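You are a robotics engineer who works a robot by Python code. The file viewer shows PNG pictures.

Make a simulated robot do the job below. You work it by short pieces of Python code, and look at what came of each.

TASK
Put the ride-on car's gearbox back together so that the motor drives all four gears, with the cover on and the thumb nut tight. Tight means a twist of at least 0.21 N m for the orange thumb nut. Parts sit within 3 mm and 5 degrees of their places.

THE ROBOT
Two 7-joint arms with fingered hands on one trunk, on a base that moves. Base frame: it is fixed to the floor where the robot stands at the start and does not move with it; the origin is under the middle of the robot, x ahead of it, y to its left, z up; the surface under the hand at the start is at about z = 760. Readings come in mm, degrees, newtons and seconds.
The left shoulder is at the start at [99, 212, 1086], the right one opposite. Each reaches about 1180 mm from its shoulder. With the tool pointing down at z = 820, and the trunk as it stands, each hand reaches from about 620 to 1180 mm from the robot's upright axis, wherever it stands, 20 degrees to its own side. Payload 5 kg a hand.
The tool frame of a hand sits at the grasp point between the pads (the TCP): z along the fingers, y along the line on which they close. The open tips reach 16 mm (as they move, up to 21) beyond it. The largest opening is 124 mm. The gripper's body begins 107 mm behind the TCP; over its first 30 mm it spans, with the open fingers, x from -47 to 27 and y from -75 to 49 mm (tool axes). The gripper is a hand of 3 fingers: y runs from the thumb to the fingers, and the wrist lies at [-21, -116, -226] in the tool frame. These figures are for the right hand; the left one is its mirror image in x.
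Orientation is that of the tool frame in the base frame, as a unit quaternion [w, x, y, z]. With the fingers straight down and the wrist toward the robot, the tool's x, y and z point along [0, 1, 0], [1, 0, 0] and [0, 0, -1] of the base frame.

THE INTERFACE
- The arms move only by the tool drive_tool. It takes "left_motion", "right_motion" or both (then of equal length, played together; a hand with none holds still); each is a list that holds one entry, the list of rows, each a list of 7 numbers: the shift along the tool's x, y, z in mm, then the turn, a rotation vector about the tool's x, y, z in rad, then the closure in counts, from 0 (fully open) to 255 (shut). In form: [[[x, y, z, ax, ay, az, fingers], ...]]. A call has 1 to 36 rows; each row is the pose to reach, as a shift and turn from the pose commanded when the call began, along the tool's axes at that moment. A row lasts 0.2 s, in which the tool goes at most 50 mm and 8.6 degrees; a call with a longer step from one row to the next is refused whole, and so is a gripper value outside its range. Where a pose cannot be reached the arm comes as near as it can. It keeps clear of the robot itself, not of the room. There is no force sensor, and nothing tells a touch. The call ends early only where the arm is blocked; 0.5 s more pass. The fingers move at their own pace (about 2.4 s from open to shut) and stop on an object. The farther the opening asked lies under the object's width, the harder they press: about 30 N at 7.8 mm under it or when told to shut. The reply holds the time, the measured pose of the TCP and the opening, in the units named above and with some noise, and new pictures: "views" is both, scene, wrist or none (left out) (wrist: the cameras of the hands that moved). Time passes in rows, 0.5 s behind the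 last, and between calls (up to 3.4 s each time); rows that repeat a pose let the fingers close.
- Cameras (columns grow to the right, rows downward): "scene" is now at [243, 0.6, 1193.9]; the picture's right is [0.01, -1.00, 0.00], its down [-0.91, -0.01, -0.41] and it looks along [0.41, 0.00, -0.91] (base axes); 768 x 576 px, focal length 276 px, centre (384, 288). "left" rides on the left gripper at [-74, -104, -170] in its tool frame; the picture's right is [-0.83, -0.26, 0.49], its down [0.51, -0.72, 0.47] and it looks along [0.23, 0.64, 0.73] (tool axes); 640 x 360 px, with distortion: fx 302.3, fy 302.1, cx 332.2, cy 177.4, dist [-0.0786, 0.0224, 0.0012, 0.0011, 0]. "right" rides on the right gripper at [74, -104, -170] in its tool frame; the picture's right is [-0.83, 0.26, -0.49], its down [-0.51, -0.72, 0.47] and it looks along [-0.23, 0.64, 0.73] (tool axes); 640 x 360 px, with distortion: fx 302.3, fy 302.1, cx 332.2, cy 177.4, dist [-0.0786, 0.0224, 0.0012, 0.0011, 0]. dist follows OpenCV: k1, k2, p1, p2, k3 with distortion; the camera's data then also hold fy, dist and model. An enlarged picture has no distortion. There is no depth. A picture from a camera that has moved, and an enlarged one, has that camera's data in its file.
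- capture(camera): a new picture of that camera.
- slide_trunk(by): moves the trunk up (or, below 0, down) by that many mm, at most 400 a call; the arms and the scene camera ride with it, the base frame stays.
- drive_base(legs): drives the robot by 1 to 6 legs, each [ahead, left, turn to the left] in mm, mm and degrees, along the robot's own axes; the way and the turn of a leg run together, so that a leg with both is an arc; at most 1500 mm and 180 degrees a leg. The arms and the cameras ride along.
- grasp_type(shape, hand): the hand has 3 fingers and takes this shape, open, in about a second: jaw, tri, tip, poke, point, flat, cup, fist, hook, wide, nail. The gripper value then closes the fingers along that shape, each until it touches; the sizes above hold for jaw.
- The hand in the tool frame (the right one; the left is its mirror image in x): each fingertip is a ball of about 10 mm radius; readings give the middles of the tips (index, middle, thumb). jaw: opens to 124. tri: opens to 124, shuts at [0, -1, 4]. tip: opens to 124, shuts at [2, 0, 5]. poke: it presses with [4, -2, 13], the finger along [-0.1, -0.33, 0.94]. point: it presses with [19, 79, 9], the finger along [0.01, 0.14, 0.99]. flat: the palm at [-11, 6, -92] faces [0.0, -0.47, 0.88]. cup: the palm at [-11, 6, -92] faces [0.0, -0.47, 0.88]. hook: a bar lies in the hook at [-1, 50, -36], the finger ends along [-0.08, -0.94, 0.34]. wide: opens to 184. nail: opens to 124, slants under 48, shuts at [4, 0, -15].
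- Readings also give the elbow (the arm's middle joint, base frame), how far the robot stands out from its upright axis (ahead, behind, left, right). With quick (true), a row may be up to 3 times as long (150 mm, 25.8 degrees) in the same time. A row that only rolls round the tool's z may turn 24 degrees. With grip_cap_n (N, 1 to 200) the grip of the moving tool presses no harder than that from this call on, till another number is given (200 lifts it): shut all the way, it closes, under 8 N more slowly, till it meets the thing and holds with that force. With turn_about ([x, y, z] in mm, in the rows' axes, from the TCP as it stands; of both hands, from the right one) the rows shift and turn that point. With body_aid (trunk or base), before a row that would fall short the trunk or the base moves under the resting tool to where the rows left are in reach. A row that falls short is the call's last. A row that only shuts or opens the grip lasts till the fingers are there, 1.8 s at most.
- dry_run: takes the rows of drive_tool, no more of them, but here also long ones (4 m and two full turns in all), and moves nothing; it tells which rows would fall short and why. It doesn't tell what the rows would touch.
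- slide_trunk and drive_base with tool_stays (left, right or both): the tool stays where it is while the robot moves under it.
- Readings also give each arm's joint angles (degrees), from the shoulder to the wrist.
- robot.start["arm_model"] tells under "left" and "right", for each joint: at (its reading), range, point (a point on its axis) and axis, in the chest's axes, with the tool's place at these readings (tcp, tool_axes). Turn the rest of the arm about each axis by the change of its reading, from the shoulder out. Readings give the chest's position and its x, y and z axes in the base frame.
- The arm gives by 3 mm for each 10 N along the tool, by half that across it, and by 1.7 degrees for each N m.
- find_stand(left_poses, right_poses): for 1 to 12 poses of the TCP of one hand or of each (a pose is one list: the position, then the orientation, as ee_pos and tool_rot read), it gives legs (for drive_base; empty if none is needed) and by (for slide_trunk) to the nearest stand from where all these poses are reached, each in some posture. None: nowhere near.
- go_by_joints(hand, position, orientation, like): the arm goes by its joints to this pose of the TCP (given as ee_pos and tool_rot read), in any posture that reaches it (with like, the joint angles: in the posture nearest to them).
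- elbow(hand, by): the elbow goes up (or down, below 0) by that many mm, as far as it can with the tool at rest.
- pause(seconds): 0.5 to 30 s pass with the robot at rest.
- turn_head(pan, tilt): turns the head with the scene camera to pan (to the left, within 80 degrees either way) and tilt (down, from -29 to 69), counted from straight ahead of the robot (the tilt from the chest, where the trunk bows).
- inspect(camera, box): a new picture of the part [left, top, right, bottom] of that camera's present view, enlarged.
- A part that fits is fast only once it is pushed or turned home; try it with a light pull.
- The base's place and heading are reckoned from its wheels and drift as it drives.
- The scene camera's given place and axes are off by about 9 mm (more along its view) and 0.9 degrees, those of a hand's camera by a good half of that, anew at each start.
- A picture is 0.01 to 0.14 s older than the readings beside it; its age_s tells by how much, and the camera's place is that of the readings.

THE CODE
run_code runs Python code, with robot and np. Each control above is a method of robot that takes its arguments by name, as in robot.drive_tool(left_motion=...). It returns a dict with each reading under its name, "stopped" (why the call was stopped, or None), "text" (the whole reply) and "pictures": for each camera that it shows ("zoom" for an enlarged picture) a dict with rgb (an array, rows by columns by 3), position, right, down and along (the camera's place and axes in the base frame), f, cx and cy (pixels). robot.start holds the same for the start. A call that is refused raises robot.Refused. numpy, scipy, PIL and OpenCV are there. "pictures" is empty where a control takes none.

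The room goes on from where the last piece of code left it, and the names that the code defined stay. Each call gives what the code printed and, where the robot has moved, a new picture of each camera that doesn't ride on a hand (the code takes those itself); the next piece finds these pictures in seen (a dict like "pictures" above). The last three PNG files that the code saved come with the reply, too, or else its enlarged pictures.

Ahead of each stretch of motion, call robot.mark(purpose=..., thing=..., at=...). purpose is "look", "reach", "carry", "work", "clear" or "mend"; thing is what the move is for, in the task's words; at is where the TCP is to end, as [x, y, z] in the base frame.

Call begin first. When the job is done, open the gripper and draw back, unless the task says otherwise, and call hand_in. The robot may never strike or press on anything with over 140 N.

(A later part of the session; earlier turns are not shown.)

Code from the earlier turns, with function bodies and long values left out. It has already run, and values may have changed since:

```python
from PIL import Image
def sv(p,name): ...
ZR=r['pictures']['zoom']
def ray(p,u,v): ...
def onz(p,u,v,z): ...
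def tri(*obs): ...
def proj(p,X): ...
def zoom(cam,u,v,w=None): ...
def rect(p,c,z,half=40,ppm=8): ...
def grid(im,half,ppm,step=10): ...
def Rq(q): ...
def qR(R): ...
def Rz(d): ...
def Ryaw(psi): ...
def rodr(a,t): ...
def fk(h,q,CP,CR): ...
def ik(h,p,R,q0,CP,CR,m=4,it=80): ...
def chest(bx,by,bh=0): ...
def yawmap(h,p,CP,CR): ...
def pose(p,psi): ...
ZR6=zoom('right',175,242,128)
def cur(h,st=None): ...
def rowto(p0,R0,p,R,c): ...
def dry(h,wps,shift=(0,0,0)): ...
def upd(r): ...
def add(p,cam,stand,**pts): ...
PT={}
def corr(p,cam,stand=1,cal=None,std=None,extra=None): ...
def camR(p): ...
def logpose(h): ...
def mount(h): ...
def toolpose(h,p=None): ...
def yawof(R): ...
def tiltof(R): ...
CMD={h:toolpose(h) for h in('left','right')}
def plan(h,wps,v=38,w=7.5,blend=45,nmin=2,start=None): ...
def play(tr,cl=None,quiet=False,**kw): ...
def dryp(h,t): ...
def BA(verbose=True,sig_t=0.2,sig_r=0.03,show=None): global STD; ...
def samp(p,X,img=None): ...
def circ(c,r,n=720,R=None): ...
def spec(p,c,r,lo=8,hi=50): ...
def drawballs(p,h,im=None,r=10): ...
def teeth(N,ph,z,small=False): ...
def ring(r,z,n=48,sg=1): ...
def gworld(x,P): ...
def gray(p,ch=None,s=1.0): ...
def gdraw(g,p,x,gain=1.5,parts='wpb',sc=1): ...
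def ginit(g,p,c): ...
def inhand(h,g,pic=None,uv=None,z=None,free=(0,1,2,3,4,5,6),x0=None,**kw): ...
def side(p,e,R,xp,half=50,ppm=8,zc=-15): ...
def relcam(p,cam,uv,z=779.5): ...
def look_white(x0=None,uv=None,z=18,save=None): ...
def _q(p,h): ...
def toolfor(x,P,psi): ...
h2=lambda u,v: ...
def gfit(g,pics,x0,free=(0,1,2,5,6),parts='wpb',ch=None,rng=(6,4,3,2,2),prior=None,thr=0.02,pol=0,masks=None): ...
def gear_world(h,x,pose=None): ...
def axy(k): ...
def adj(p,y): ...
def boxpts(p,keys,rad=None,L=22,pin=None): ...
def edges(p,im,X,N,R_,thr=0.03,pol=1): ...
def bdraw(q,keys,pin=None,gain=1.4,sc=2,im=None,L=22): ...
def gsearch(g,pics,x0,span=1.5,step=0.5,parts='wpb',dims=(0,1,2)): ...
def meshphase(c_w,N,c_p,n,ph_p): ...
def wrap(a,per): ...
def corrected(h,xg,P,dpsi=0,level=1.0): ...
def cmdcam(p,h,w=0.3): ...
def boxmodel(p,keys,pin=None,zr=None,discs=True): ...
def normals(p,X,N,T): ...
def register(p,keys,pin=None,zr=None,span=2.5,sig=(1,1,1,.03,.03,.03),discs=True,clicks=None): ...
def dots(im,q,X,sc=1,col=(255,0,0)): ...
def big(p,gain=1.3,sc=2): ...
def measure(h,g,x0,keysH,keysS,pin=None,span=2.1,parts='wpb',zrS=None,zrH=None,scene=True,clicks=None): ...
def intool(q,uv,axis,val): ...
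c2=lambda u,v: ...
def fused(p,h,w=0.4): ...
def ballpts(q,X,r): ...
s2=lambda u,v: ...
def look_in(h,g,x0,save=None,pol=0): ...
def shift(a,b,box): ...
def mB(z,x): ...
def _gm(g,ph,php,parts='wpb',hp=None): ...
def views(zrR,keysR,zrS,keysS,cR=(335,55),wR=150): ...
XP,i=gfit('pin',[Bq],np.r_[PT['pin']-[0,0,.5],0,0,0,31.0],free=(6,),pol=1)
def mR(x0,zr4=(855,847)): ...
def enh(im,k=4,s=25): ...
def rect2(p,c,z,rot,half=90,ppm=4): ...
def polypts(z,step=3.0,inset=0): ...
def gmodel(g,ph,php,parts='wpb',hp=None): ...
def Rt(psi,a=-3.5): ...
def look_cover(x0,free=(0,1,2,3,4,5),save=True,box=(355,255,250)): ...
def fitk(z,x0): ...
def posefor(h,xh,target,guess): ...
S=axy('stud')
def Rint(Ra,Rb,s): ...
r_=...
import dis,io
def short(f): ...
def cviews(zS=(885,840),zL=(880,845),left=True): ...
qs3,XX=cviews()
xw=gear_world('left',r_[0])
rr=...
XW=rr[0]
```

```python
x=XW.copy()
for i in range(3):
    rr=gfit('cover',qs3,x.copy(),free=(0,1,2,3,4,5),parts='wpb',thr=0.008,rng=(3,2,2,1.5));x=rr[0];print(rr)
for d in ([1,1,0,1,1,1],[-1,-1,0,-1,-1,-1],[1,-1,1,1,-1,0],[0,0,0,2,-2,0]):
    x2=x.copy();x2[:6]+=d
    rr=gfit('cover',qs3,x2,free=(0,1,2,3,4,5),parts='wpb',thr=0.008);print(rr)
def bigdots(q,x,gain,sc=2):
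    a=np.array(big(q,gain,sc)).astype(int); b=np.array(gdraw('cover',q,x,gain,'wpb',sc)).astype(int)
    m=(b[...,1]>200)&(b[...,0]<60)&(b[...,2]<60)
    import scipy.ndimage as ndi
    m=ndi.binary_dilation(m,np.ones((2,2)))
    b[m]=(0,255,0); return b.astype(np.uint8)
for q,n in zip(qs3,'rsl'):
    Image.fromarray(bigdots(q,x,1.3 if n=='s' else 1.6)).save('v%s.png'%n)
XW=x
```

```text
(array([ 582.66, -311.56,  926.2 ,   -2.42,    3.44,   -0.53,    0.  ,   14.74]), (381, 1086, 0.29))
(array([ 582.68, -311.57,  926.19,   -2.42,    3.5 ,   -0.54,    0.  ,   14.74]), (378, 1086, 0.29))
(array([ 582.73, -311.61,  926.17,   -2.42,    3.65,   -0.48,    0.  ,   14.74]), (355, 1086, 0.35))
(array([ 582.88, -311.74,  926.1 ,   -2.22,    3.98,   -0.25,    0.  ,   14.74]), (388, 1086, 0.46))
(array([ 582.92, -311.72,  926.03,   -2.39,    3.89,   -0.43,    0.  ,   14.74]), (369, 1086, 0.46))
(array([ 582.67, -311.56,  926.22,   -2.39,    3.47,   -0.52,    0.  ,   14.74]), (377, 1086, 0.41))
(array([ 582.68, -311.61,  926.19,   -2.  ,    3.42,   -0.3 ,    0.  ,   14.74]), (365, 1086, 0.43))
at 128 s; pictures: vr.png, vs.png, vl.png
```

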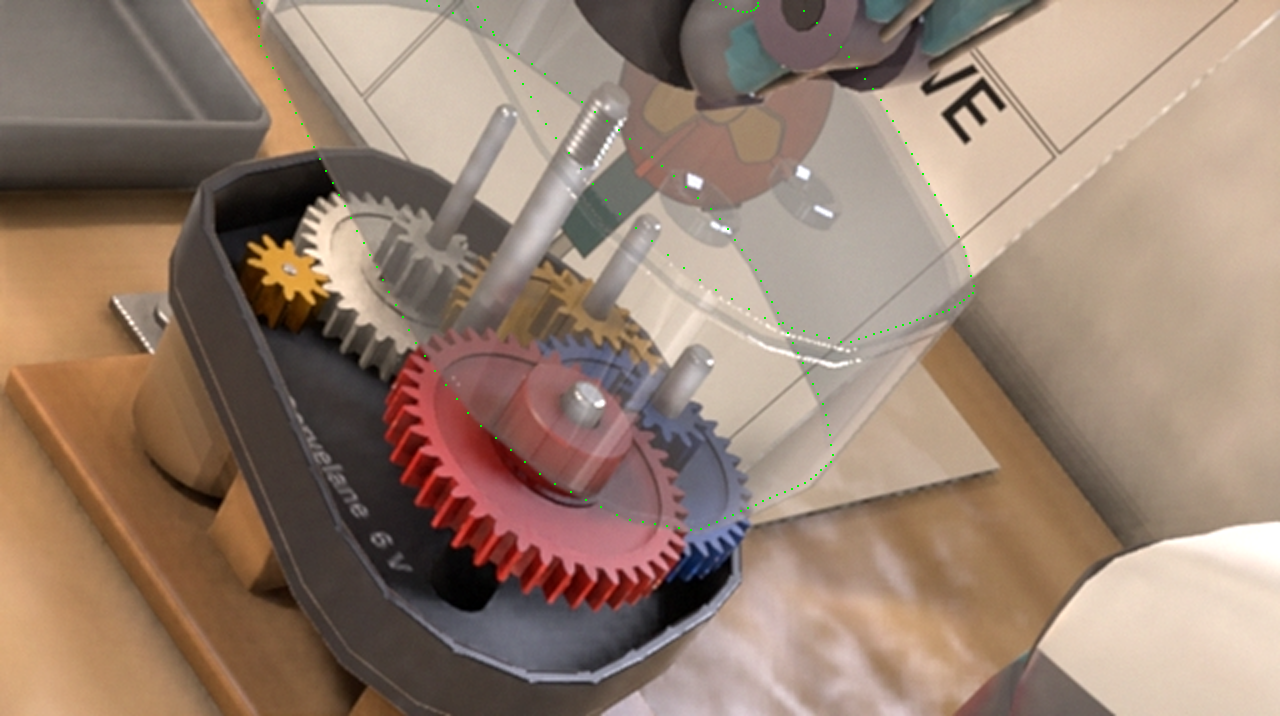

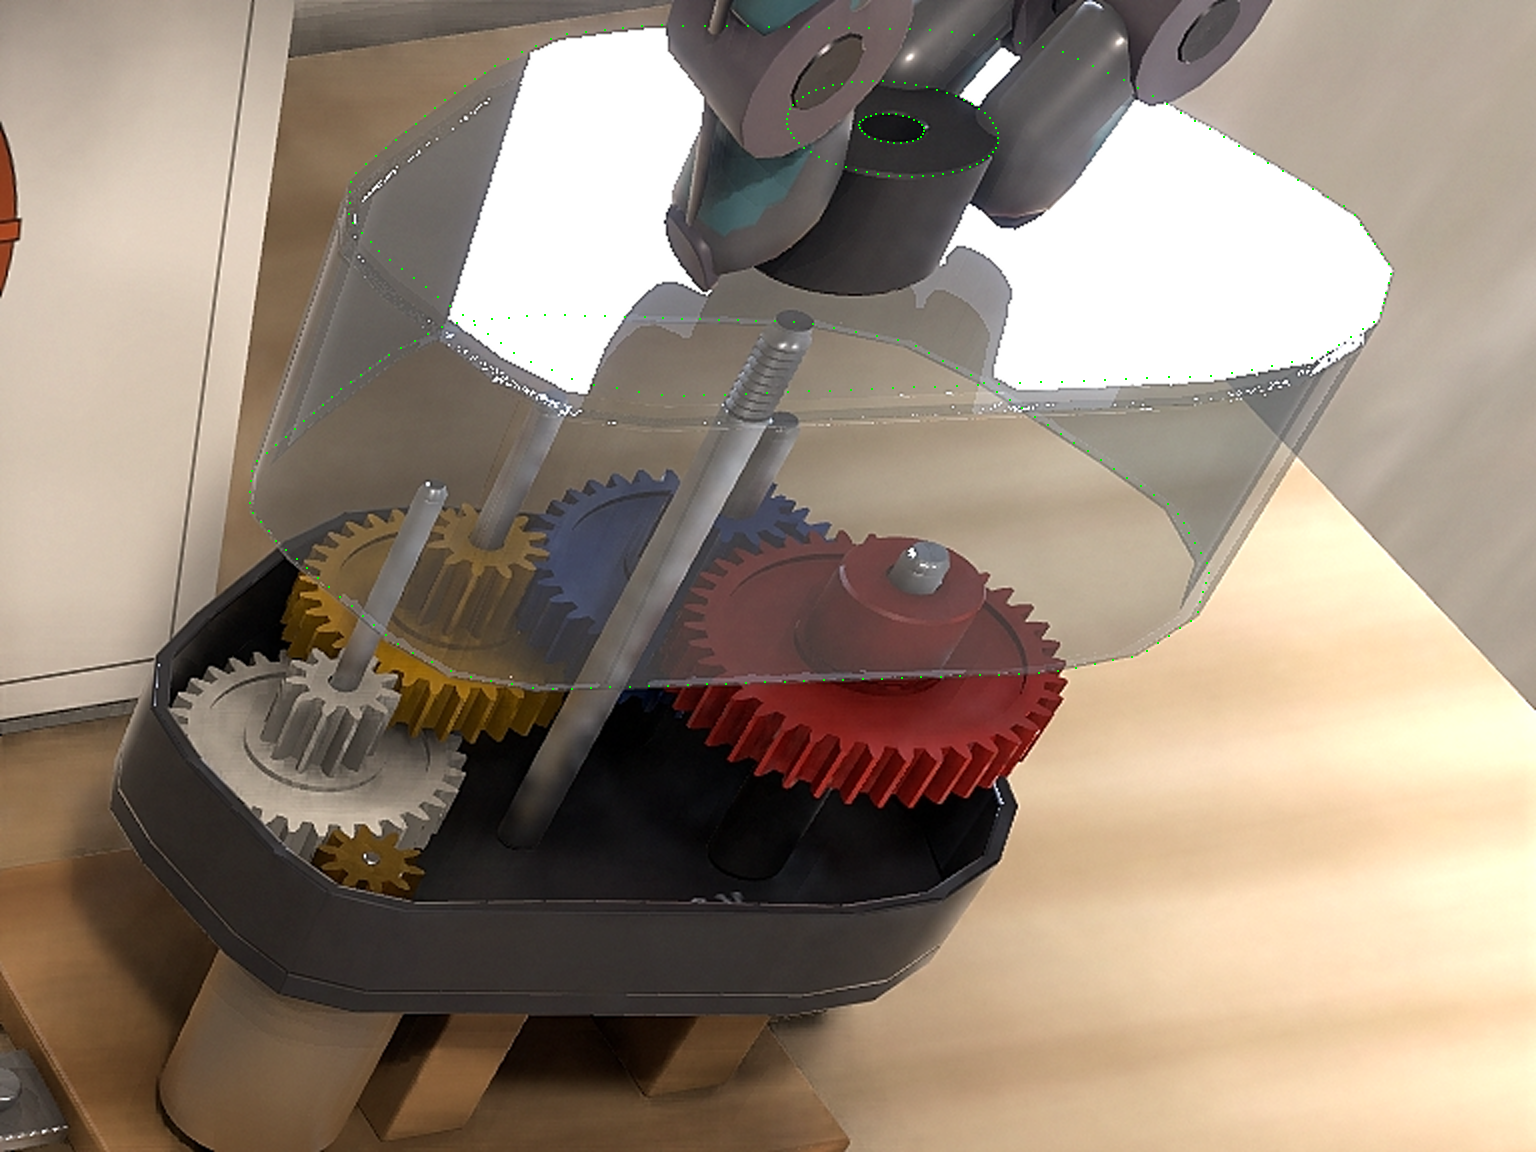

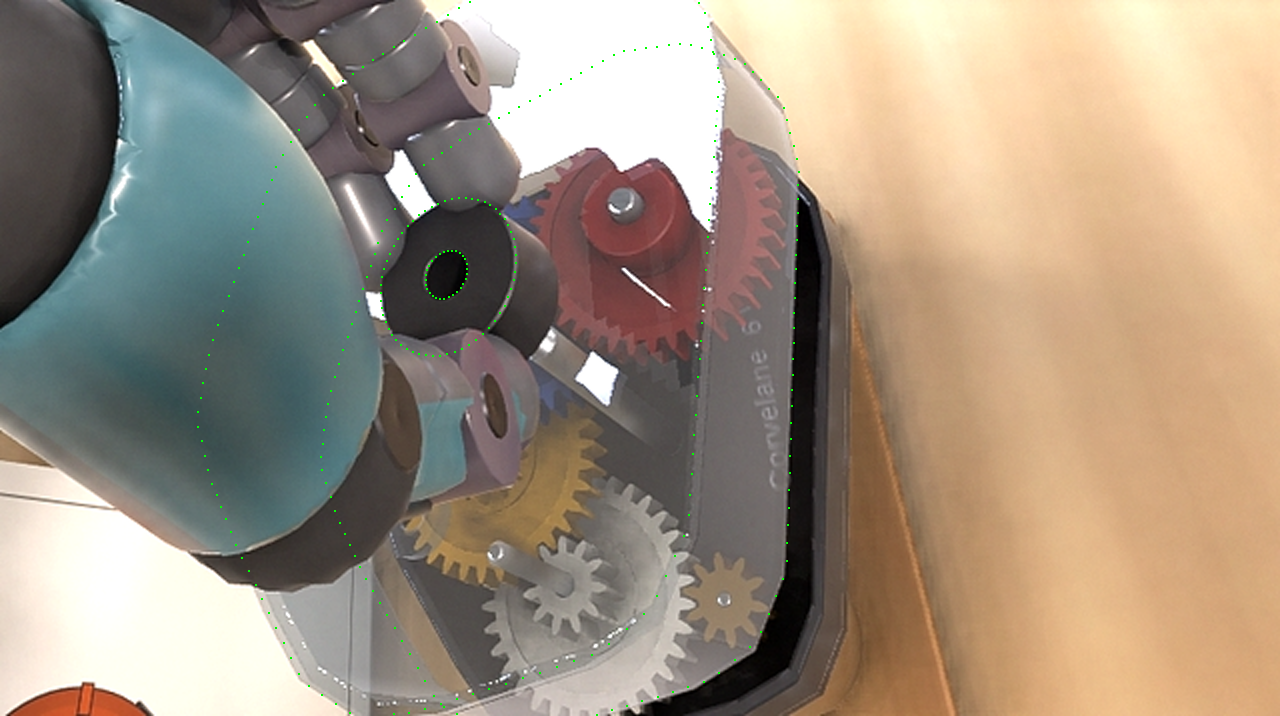

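```python
Pn,Rn=corrected('left',XW,np.array([S[0],S[1],921.0]),0.6,1.0)
print(CMD['left'][0],Pn,yawof(Rn),tiltof(Rn),tiltof(CMD['left'][1]))
# check the sign convention with the in-hand fit
print(gear_world('left',r_[0]),gear_world('left',r_[0],pose=(Pn,Rn)))
t=plan('left',[(Pn,Rn)],v=2.5,w=1.5,nmin=3);print(len(t))
xchk=gear_world('left',r_[0],pose=(Pn,Rn))
if np.abs(xchk[3:5]).max()<1.5 and dryp('left',t):
    robot.mark(purpose='carry',thing='cover',at=[S[0],S[1]+2,888.0])
    r=play({'left':t},{'left':255})
    qs3,XX=cviews()
    x=np.array([S[0],S[1],921,0,0,0.15,0,14.74])
    for i in range(2):
        rr=gfit('cover',qs3,x.copy(),free=(0,1,2,3,4,5),parts='wpb',thr=0.008);x=rr[0];print(rr)
    XW=x
    for q,n in zip(qs3,'rsl'):
        Image.fromarray(bigdots(q,x,1.3 if n=='s' else 1.6)).save('v%s.png'%n)
```

```text
[ 583.92 -311.17  929.25] [ 584.76 -312.77  924.17] -62.72219461352488 [ 5.48 -1.6 ] [ 1.81 -4.08]
[ 583.63 -312.48  927.82   -1.86    2.65   -0.39  -63.14   14.74] [ 584.57 -314.02  922.67    0.57   -0.99    0.2   -62.54   14.74]
5
dry 5 every row is in reach
left t 129.0 rows 5 at [ 586.44 -312.5   922.57] err [ 1.68  0.27 -1.6 ] yaw -62.93 tilt [ 5.42 -1.75] gap 20.9 cl 255.0 
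   tips [[-12.1, 20.1, 3.6], [13.6, 16.1, 4.8], [0.3, -21.0, 3.1]] q [126.1, 4.3, -83.5, 76.8, 77.4, -56.6, 11.0] chest [-131.8, 0.7, 1099.6]
R [ 0.18 -0.36 -0.61 -0.   -0.   -0.  ] {'1': '50/50', 'd1': '5/24', '2': '46/50', 'd2': '13/24', '3': '26/50', 'd3': '18/24', '4': '3/36', 'd4': '18/24', 'stud': '45/54', 'pin': '93/120'}
S [-0.36  0.11 -0.2  -0.    0.    0.  ] {'1': '49/50', 'd1': '10/24', '3': '5/8', '4': '9/36', 'd4': '16/24', 'stud': '85/90'}
L [-1.27  0.02 -1.01  0.   -0.   -0.  ] {'1': '41/50', 'd1': '13/24', '4': '10/36', 'd4': '16/24', 'stud': '65/70', 'pin': '113/120'}
(array([ 584.56, -315.16,  920.25,   -0.16,   -0.7 ,    1.44,    0.  ,   14.74]), (348, 1086, 0.51))
(array([ 585.12, -315.5 ,  919.8 ,   -0.21,   -0.73,    1.13,    0.  ,   14.74]), (348, 1086, 0.53))
at 129 s; pictures: scene, vr.png, vs.png, vl.png
```

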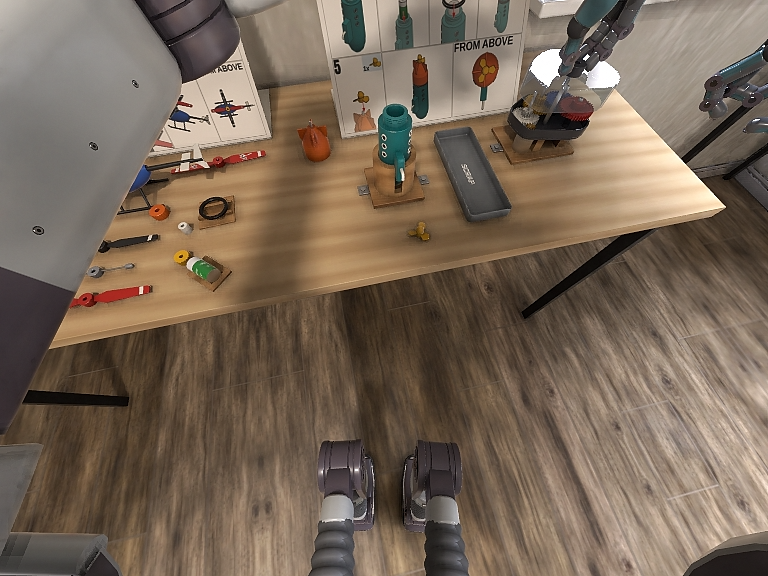

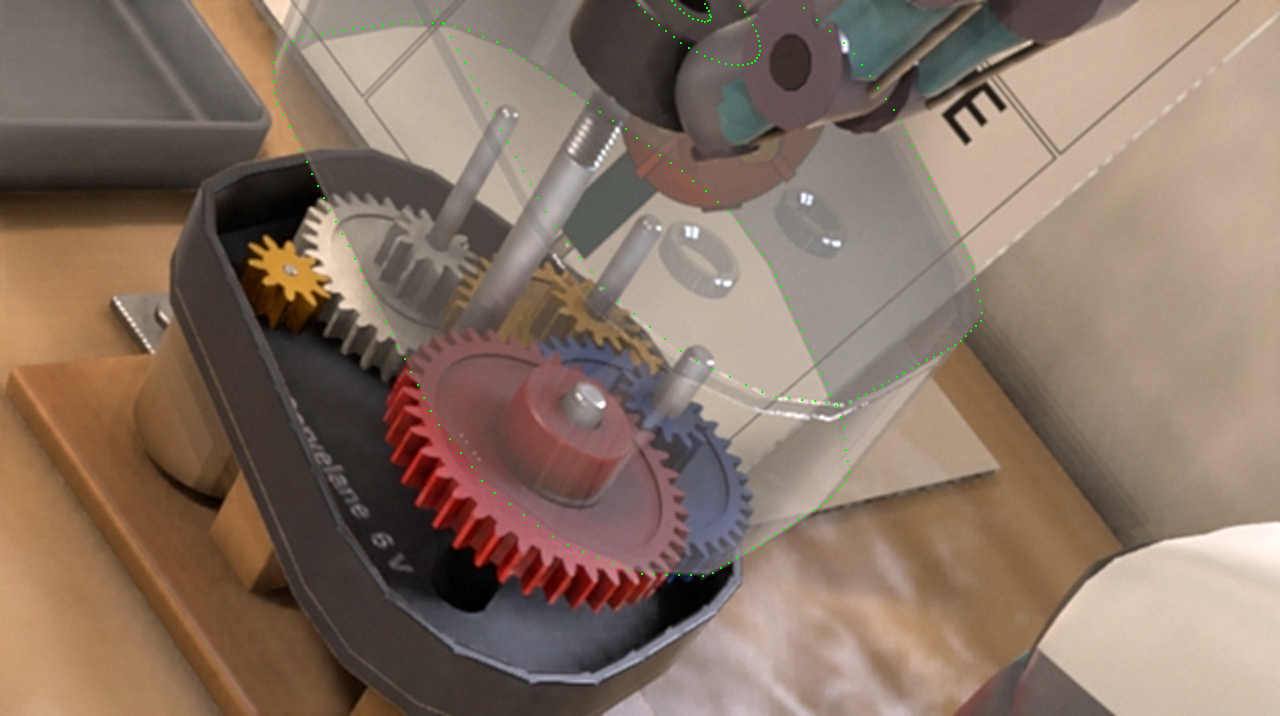

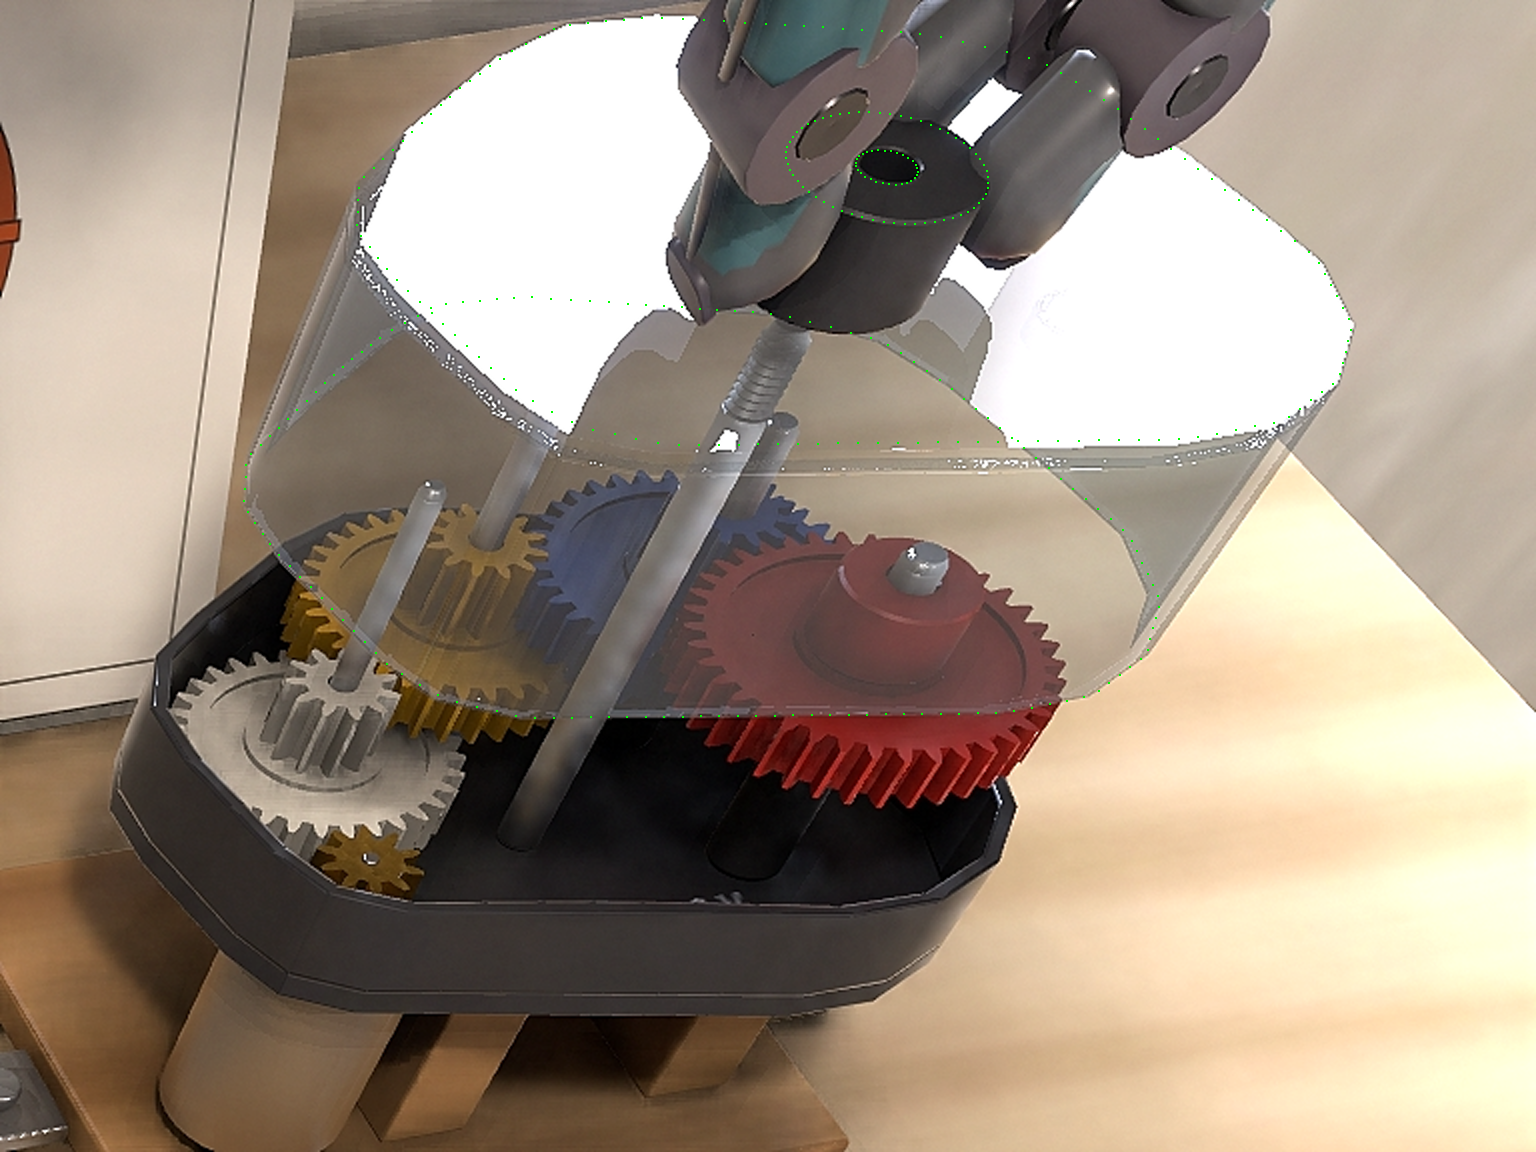

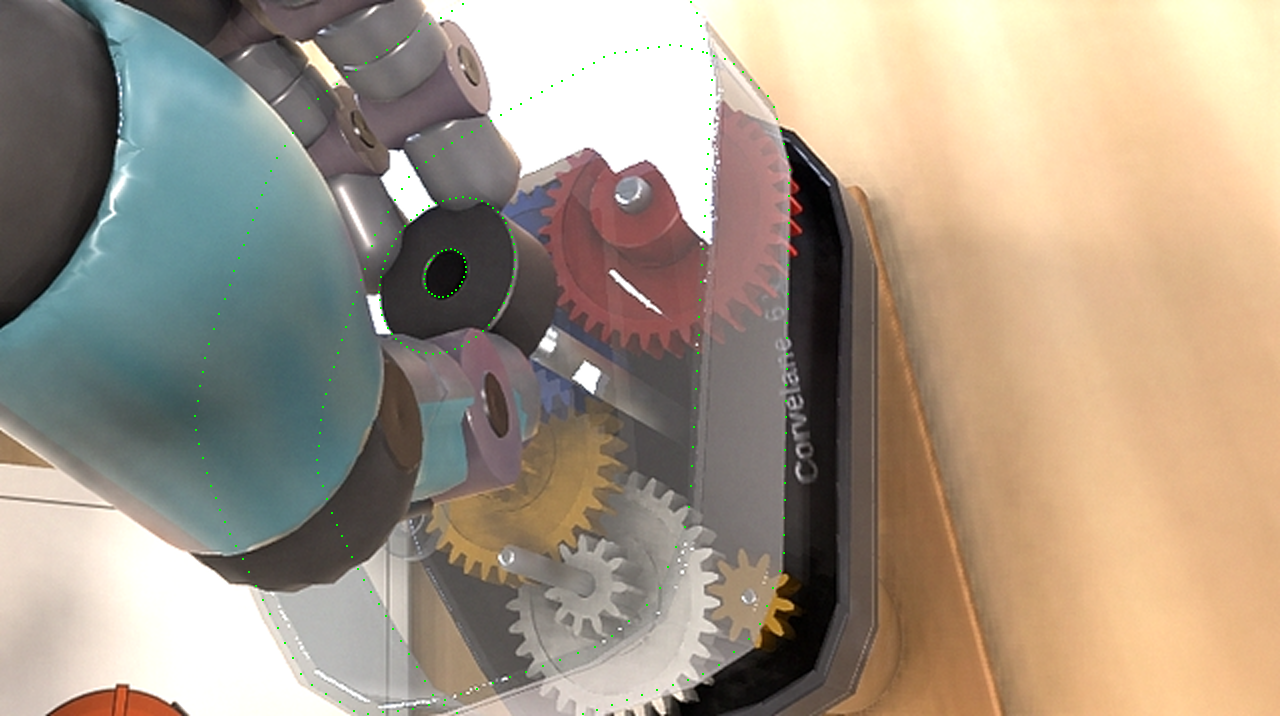

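```python
x=XW.copy()
for i in range(4):
    rr=gfit('cover',qs3,x.copy(),free=(0,1,2,3,4,5),parts='wpb',thr=0.008,rng=(4,3,2,2,1.5));x=rr[0];print(rr)
for pics,n in [(qs3[:2],'RS'),(qs3[1:],'SL'),([qs3[0],qs3[2]],'RL')]:
    rr=gfit('cover',pics,x.copy(),free=(0,1,2,3,4,5),parts='wpb',thr=0.008);print(n,rr)
rr=gfit('cover',qs3,x.copy(),free=(0,1,2),parts='p',thr=0.008);print('knob',rr)
r_,qs=look_cover(r_[0].copy(),save=False);print(r_, gear_world('left',r_[0]))
XW=x
```

```text
(array([ 585.17, -315.55,  919.79,   -0.18,   -0.71,    1.14,    0.  ,   14.74]), (348, 1086, 0.4))
(array([ 585.15, -315.53,  919.81,   -0.2 ,   -0.75,    1.11,    0.  ,   14.74]), (349, 1086, 0.37))
(array([ 585.18, -315.56,  919.79,   -0.16,   -0.73,    1.14,    0.  ,   14.74]), (344, 1086, 0.37))
(array([ 585.15, -315.51,  919.81,   -0.21,   -0.74,    1.1 ,    0.  ,   14.74]), (349, 1086, 0.38))
RS (array([ 585.09, -315.71,  919.86,   -0.14,   -0.93,    1.32,    0.  ,   14.74]), (241, 724, 0.47))
SL (array([ 584.23, -315.01,  920.45,   -0.07,   -0.87,    1.22,    0.  ,   14.74]), (256, 724, 0.49))
RL (array([ 585.41, -315.51,  919.21,   -0.13,   -0.67,    0.69,    0.  ,   14.74]), (223, 724, 0.41))
knob (array([ 584.14, -314.84,  920.71,   -0.21,   -0.74,    1.1 ,    0.  ,   14.74]), (96, 270, 0.5))
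(array([ 1.32, -0.6 , -1.96, -2.29,  3.58, 63.81,  0.  , 14.74]), (173, 724, 0.28)) [ 585.02 -314.27  922.26    0.52   -1.79    1.28  -62.53   14.74]
at 129 s; pictures: 581_zoom.png, 582_zoom.png
```

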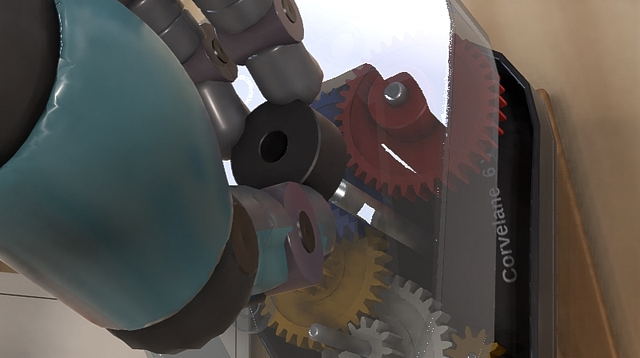

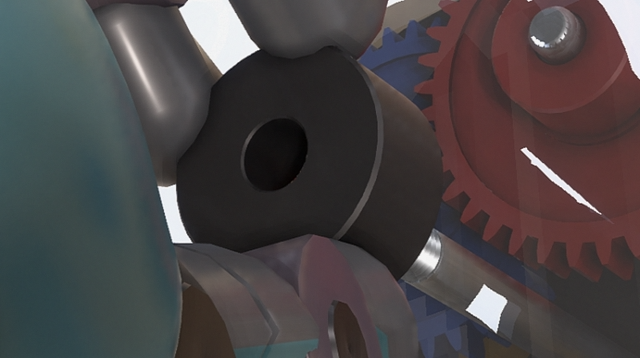

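```python
xg=np.array([584.7,-315.2,920.2,-0.1,-0.9,1.1,0,14.74])
Pn,Rn=corrected('left',xg,np.array([S[0],S[1],920.0]),-0.9,0.8)
print(CMD['left'][0],Pn,yawof(Rn),tiltof(Rn))
p0,R0=CMD['left']
t=[(p0+(Pn-p0)*0.6,Rint(R0,Rn,.6)),(Pn,Rn),(Pn+[0,0,-0.7],Rn),(Pn+[0,0,-2],Rn),(Pn+[0,0,-4],Rn),(Pn+[0,0,-6],Rn),(Pn+[0,0,-7],Rn)]
r=play({'left':t},{'left':255})
def cmeas(x0,zS=(885,840),zL=(875,845),left=True):
    global qs3
    qs3,XX=cviews(zS,zL,left)
    x=np.array(x0,float)
    for i in range(3):
        rr=gfit('cover',qs3,x.copy(),free=(0,1,2,3,4,5),parts='wpb',thr=0.008);x=rr[0]
    print('all',rr)
    print('knob',gfit('cover',qs3,x.copy(),free=(0,1,2),parts='p',thr=0.008))
    for q,n in zip(qs3,'rsl'):
        Image.fromarray(bigdots(q,x,1.3 if n=='s' else 1.6,1 if n=='s' else 2)).save('v%s.png'%n)
    return x
XW=cmeas([S[0],S[1],913,0,0,0.15,0,14.74])
```

```text
[ 584.76 -312.77  924.17] [ 583.92 -310.66  923.97] -63.582720430647456 [ 4.73 -1.6 ]
left t 130.7 rows 7 at [ 584.96 -310.43  916.34] err [ 1.04  0.23 -0.63] yaw -63.41 tilt [ 4.82 -1.69] gap 21.0 cl 255.0 
   tips [[-12.1, 20.1, 3.6], [13.6, 16.1, 4.8], [0.3, -21.0, 3.1]] q [125.5, 4.6, -83.3, 76.9, 77.8, -56.6, 10.1] chest [-131.9, 0.7, 1099.6]
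R [ 0.25 -0.32 -0.64 -0.   -0.    0.  ] {'1': '49/50', 'd1': '6/24', '2': '48/50', 'd2': '16/24', '3': '27/50', 'd3': '18/24', '4': '3/36', 'd4': '17/24', 'stud': '46/54', 'pin': '98/120'}
S [-0.34  0.07 -0.3  -0.    0.    0.  ] {'1': '50/50', 'd1': '20/24', '3': '5/8', '4': '10/36', 'd4': '16/24', 'stud': '86/90'}
L [-1.45 -0.12  0.    0.   -0.   -0.  ] {'1': '33/50', 'd1': '11/24', '4': '5/36', 'd4': '15/24', 'stud': '50/60', 'pin': '114/120'}
all (array([ 584.35, -312.91,  914.02,    0.31,   -0.26,    0.61,    0.  ,   14.74]), (350, 1086, 0.54))
knob (array([ 584.07, -312.55,  914.35,    0.31,   -0.26,    0.61,    0.  ,   14.74]), (113, 270, 0.49))
at 131 s; pictures: scene, vr.png, vs.png, vl.png
```

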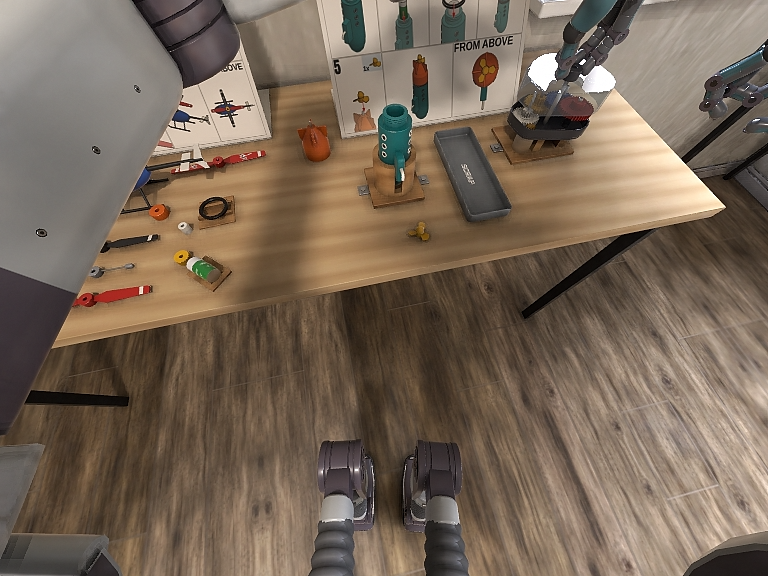

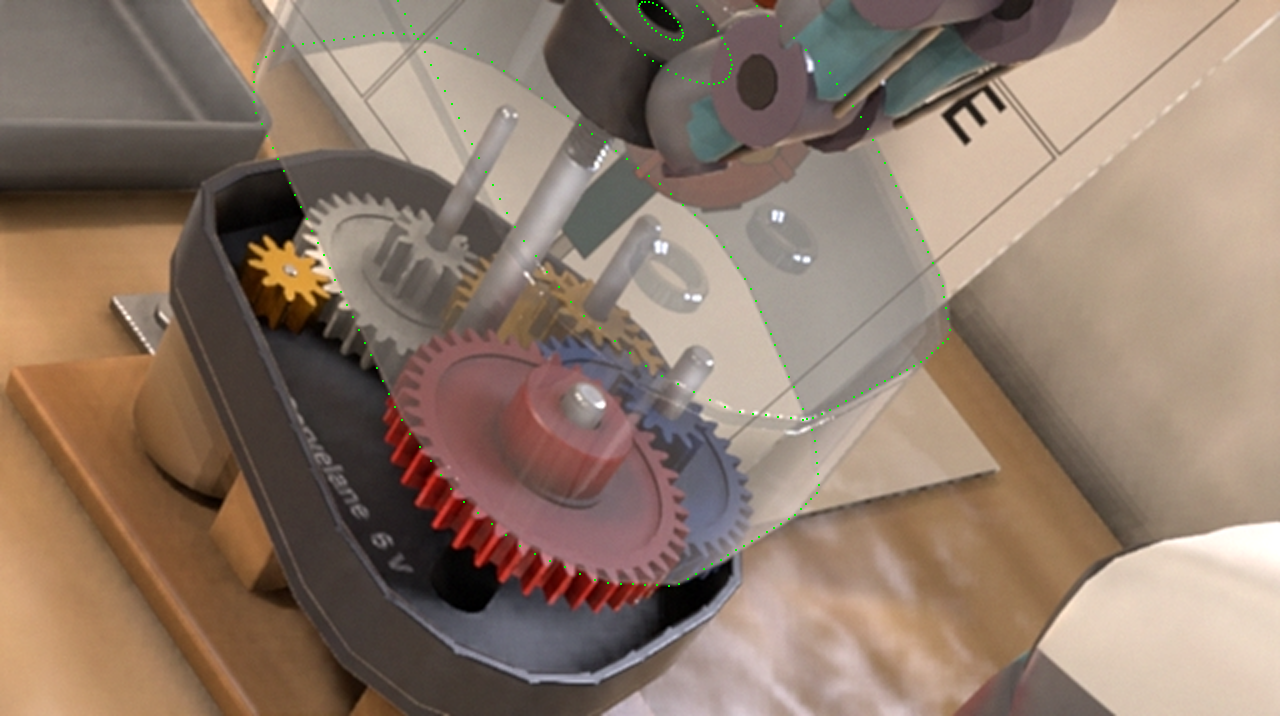

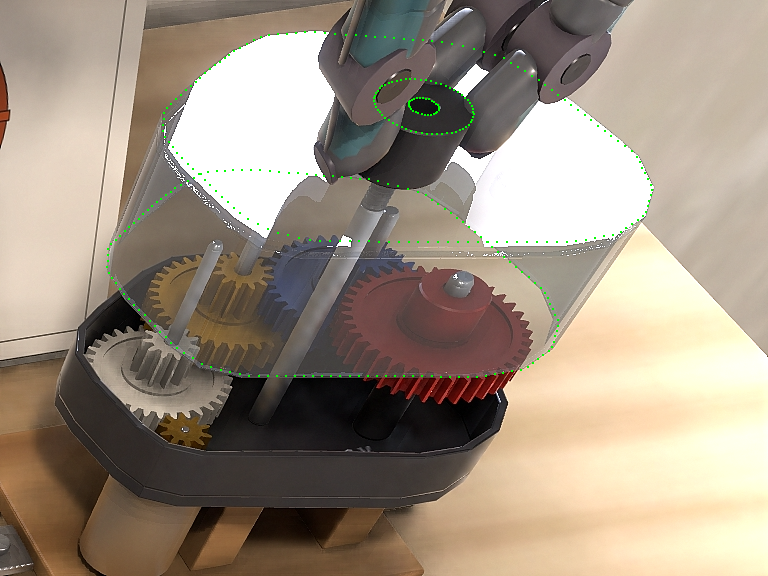

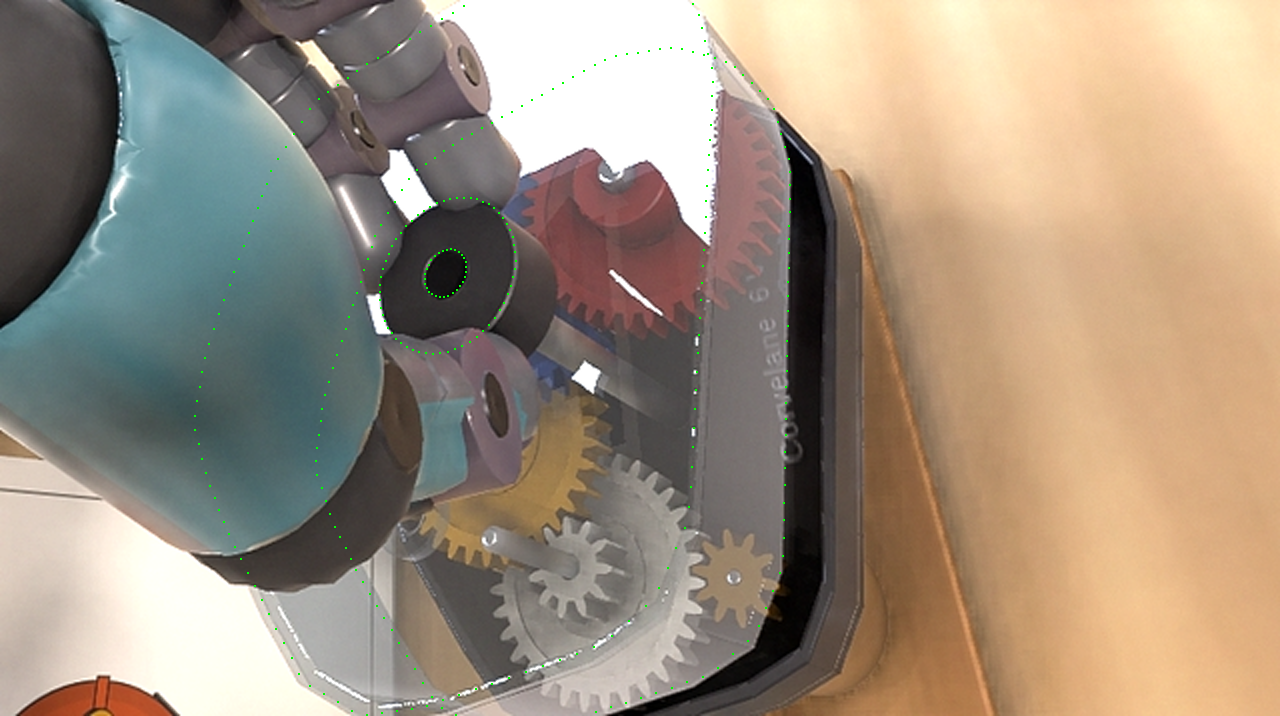

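```python
xg=np.array([584.2,-312.8,914.1,0.3,-0.26,0.6,0,14.74])
Pn,Rn=corrected('left',xg,np.array([S[0]+0.1,S[1]+0.05,914.1]),-0.4,0.5)
p0,R0=CMD['left']
t=[(Pn+[0,0,-d],Rn) for d in (1,3,6,9.5,13,16.5,19.5,21.5,22.5)]
r=play({'left':t},{'left':255})
XW=cmeas([S[0],S[1],891.6,0,0,0.15,0,14.74],zS=(868,840),zL=(860,835))
```

```text
left t 132.6 rows 9 at [ 584.36 -310.5   895.23] err [0.74 0.38 0.76] yaw -63.90 tilt [ 4.86 -1.86] gap 21.1 cl 255.0 
   tips [[-12.1, 20.1, 3.6], [13.6, 16.1, 4.8], [0.3, -21.0, 3.1]] q [123.9, 4.7, -83.7, 77.1, 76.7, -55.6, 9.7] chest [-131.7, 0.7, 1099.6]
R [ 0.05 -0.88 -0.45 -0.01 -0.    0.  ] {'1': '30/50', 'd1': '6/24', '2': '16/50', 'd2': '3/24', '3': '21/50', 'd3': '17/24', '4': '3/36', 'd4': '16/24', 'stud': '18/20', 'pin': '97/120'}
S [-0.15 -0.21  0.36  0.    0.   -0.  ] {'1': '28/50', 'd1': '0/24', '3': '0/8', '4': '6/36', 'd4': '7/24', 'stud': '53/56'}
L [-1.91 -0.24  0.22  0.   -0.   -0.  ] {'1': '31/50', 'd1': '11/24', '4': '2/36', 'd4': '0/24', 'stud': '37/50', 'pin': '116/120'}
all (array([ 583.18, -312.84,  893.66,   -0.2 ,   -1.58,   -0.45,    0.  ,   14.74]), (393, 1086, 0.47))
knob (array([ 583.52, -313.36,  893.88,   -0.2 ,   -1.58,   -0.45,    0.  ,   14.74]), (86, 270, 0.72))
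at 133 s; pictures: scene, vr.png, vs.png, vl.png
```

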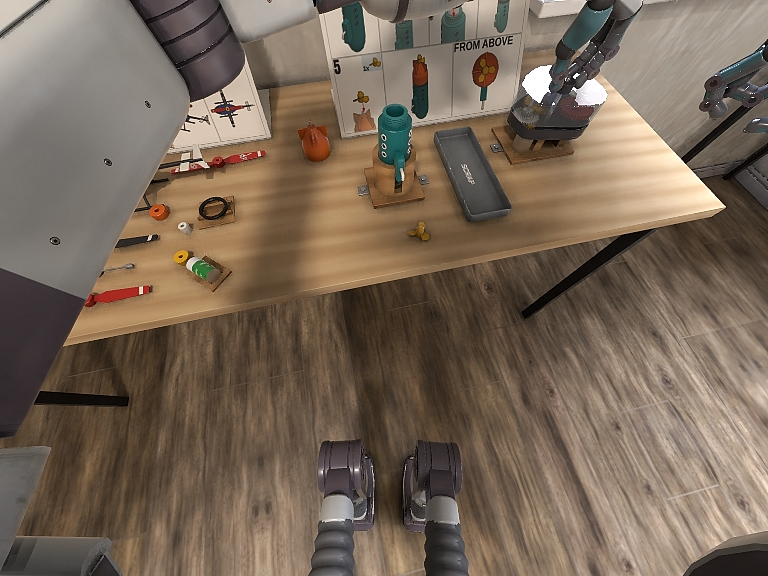

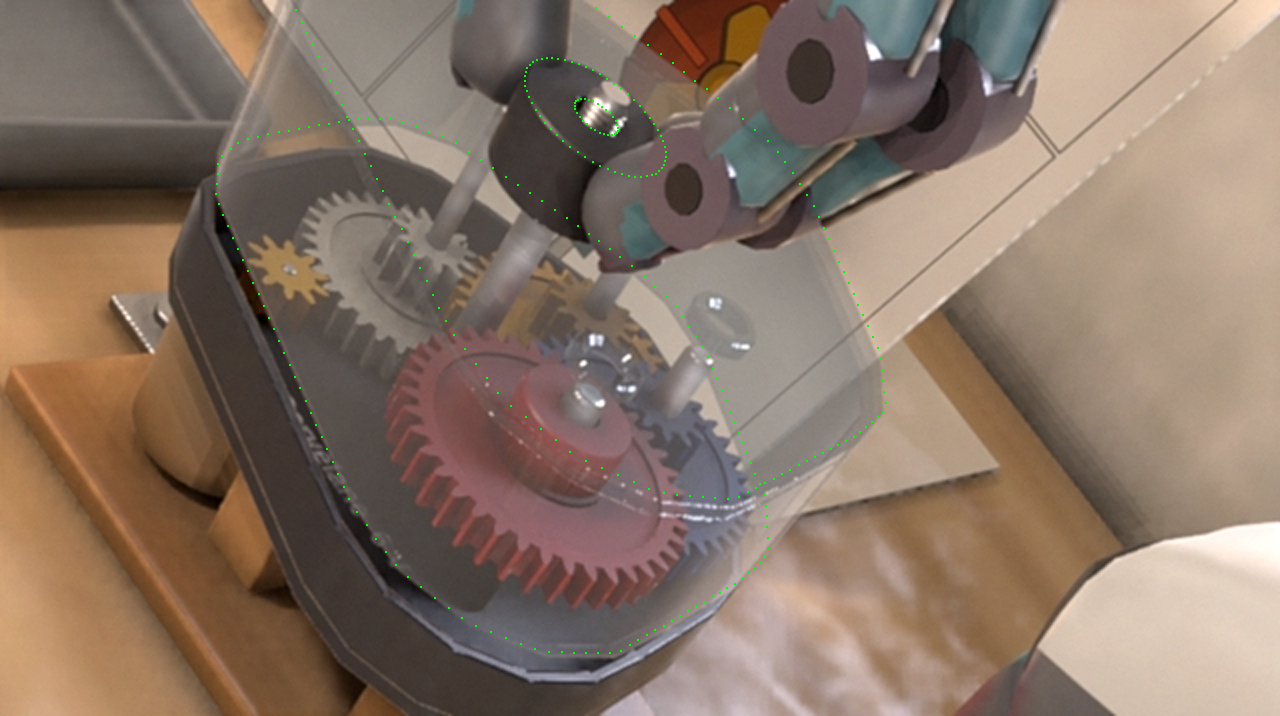

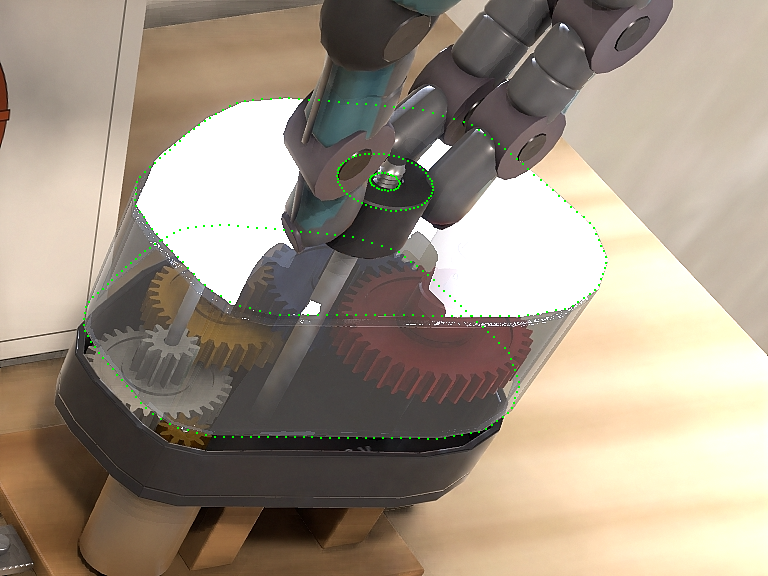

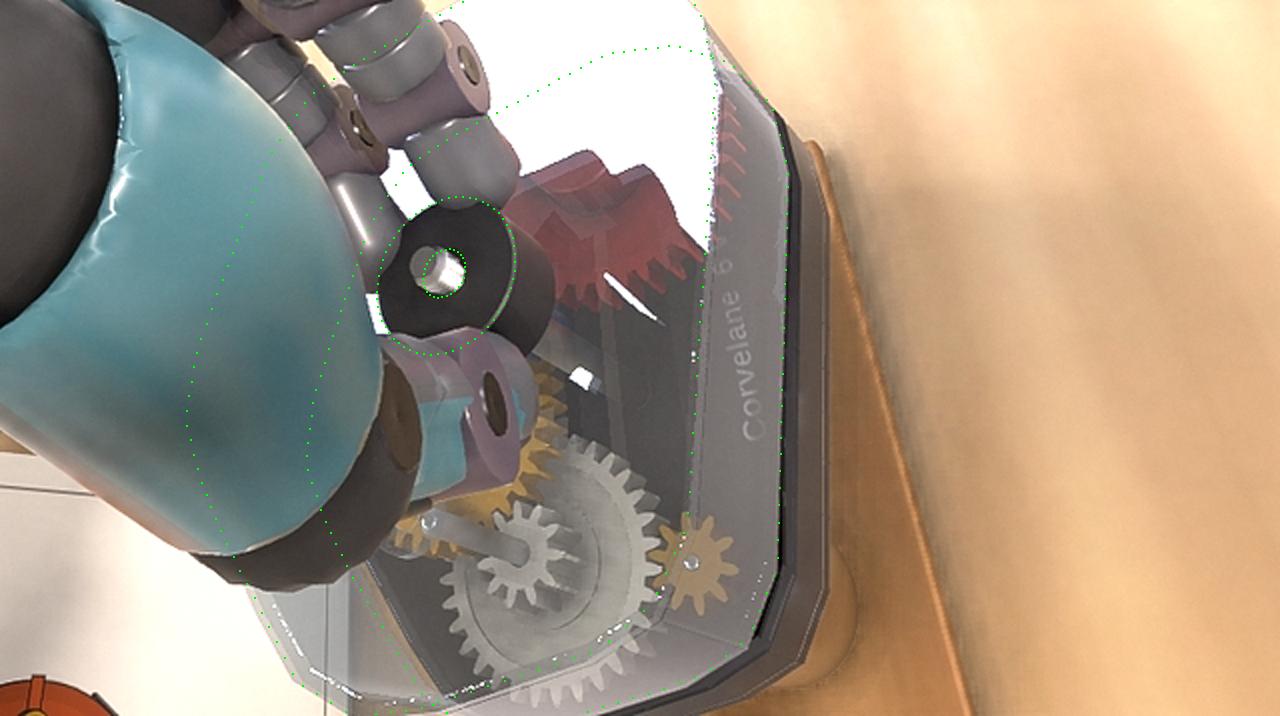

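```python
xg=np.array([583.5,-313.1,893.7,-0.2,-1.5,-0.4,0,14.74])
Pn,Rn=corrected('left',xg,np.array([583.7,-313.1,893.7]),0.4,0.8)
p0,R0=CMD['left']
t=[(p0+(Pn-p0)*0.6+[0,0,-0.6],Rint(R0,Rn,.6))]+[(Pn+[0,0,-d],Rn) for d in (1.8,3.4,5,6.5,7.7,8.5)]
robot.mark(purpose='carry',thing='cover',at=[float(v) for v in t[-1][0]])
r=play({'left':t},{'left':255})
XW=cmeas([S[0],S[1],886.3,0,0,0.15,0,14.74],zS=(862,840),zL=(860,835))
```

```text
left t 134.2 rows 7 at [ 584.64 -310.16  887.5 ] err [0.82 0.73 1.53] yaw -63.73 tilt [ 3.56 -1.78] gap 21.2 cl 255.0 
   tips [[-12.1, 20.1, 3.6], [13.6, 16.1, 4.8], [0.3, -21.0, 3.1]] q [123.5, 4.4, -84.3, 76.0, 78.1, -55.2, 9.0] chest [-133.4, -0.6, 1101.2]
R [ 0.07 -0.39 -0.12 -0.01 -0.    0.  ] {'1': '20/50', 'd1': '11/24', '2': '5/50', 'd2': '1/24', '3': '25/50', 'd3': '13/24', '4': '4/36', 'd4': '13/24', 'stud': '6/8', 'pin': '104/120'}
S [ 0.1  -0.12  1.15 -0.    0.    0.  ] {'1': '13/50', 'd1': '0/24', '3': '1/8', '4': '1/36', 'd4': '6/24', 'stud': '44/44'}
L [-1.07 -0.06  0.48  0.   -0.   -0.  ] {'1': '27/50', 'd1': '11/24', '4': '3/36', 'd4': '1/24', 'stud': '33/50', 'pin': '110/120'}
all (array([ 583.61, -313.7 ,  885.99,   -0.03,    0.05,    0.59,    0.  ,   14.74]), (346, 1086, 0.56))
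knob (array([ 584.31, -313.7 ,  886.4 ,   -0.03,    0.05,    0.59,    0.  ,   14.74]), (82, 270, 0.63))
at 134 s; pictures: scene, vr.png, vs.png, vl.png
```

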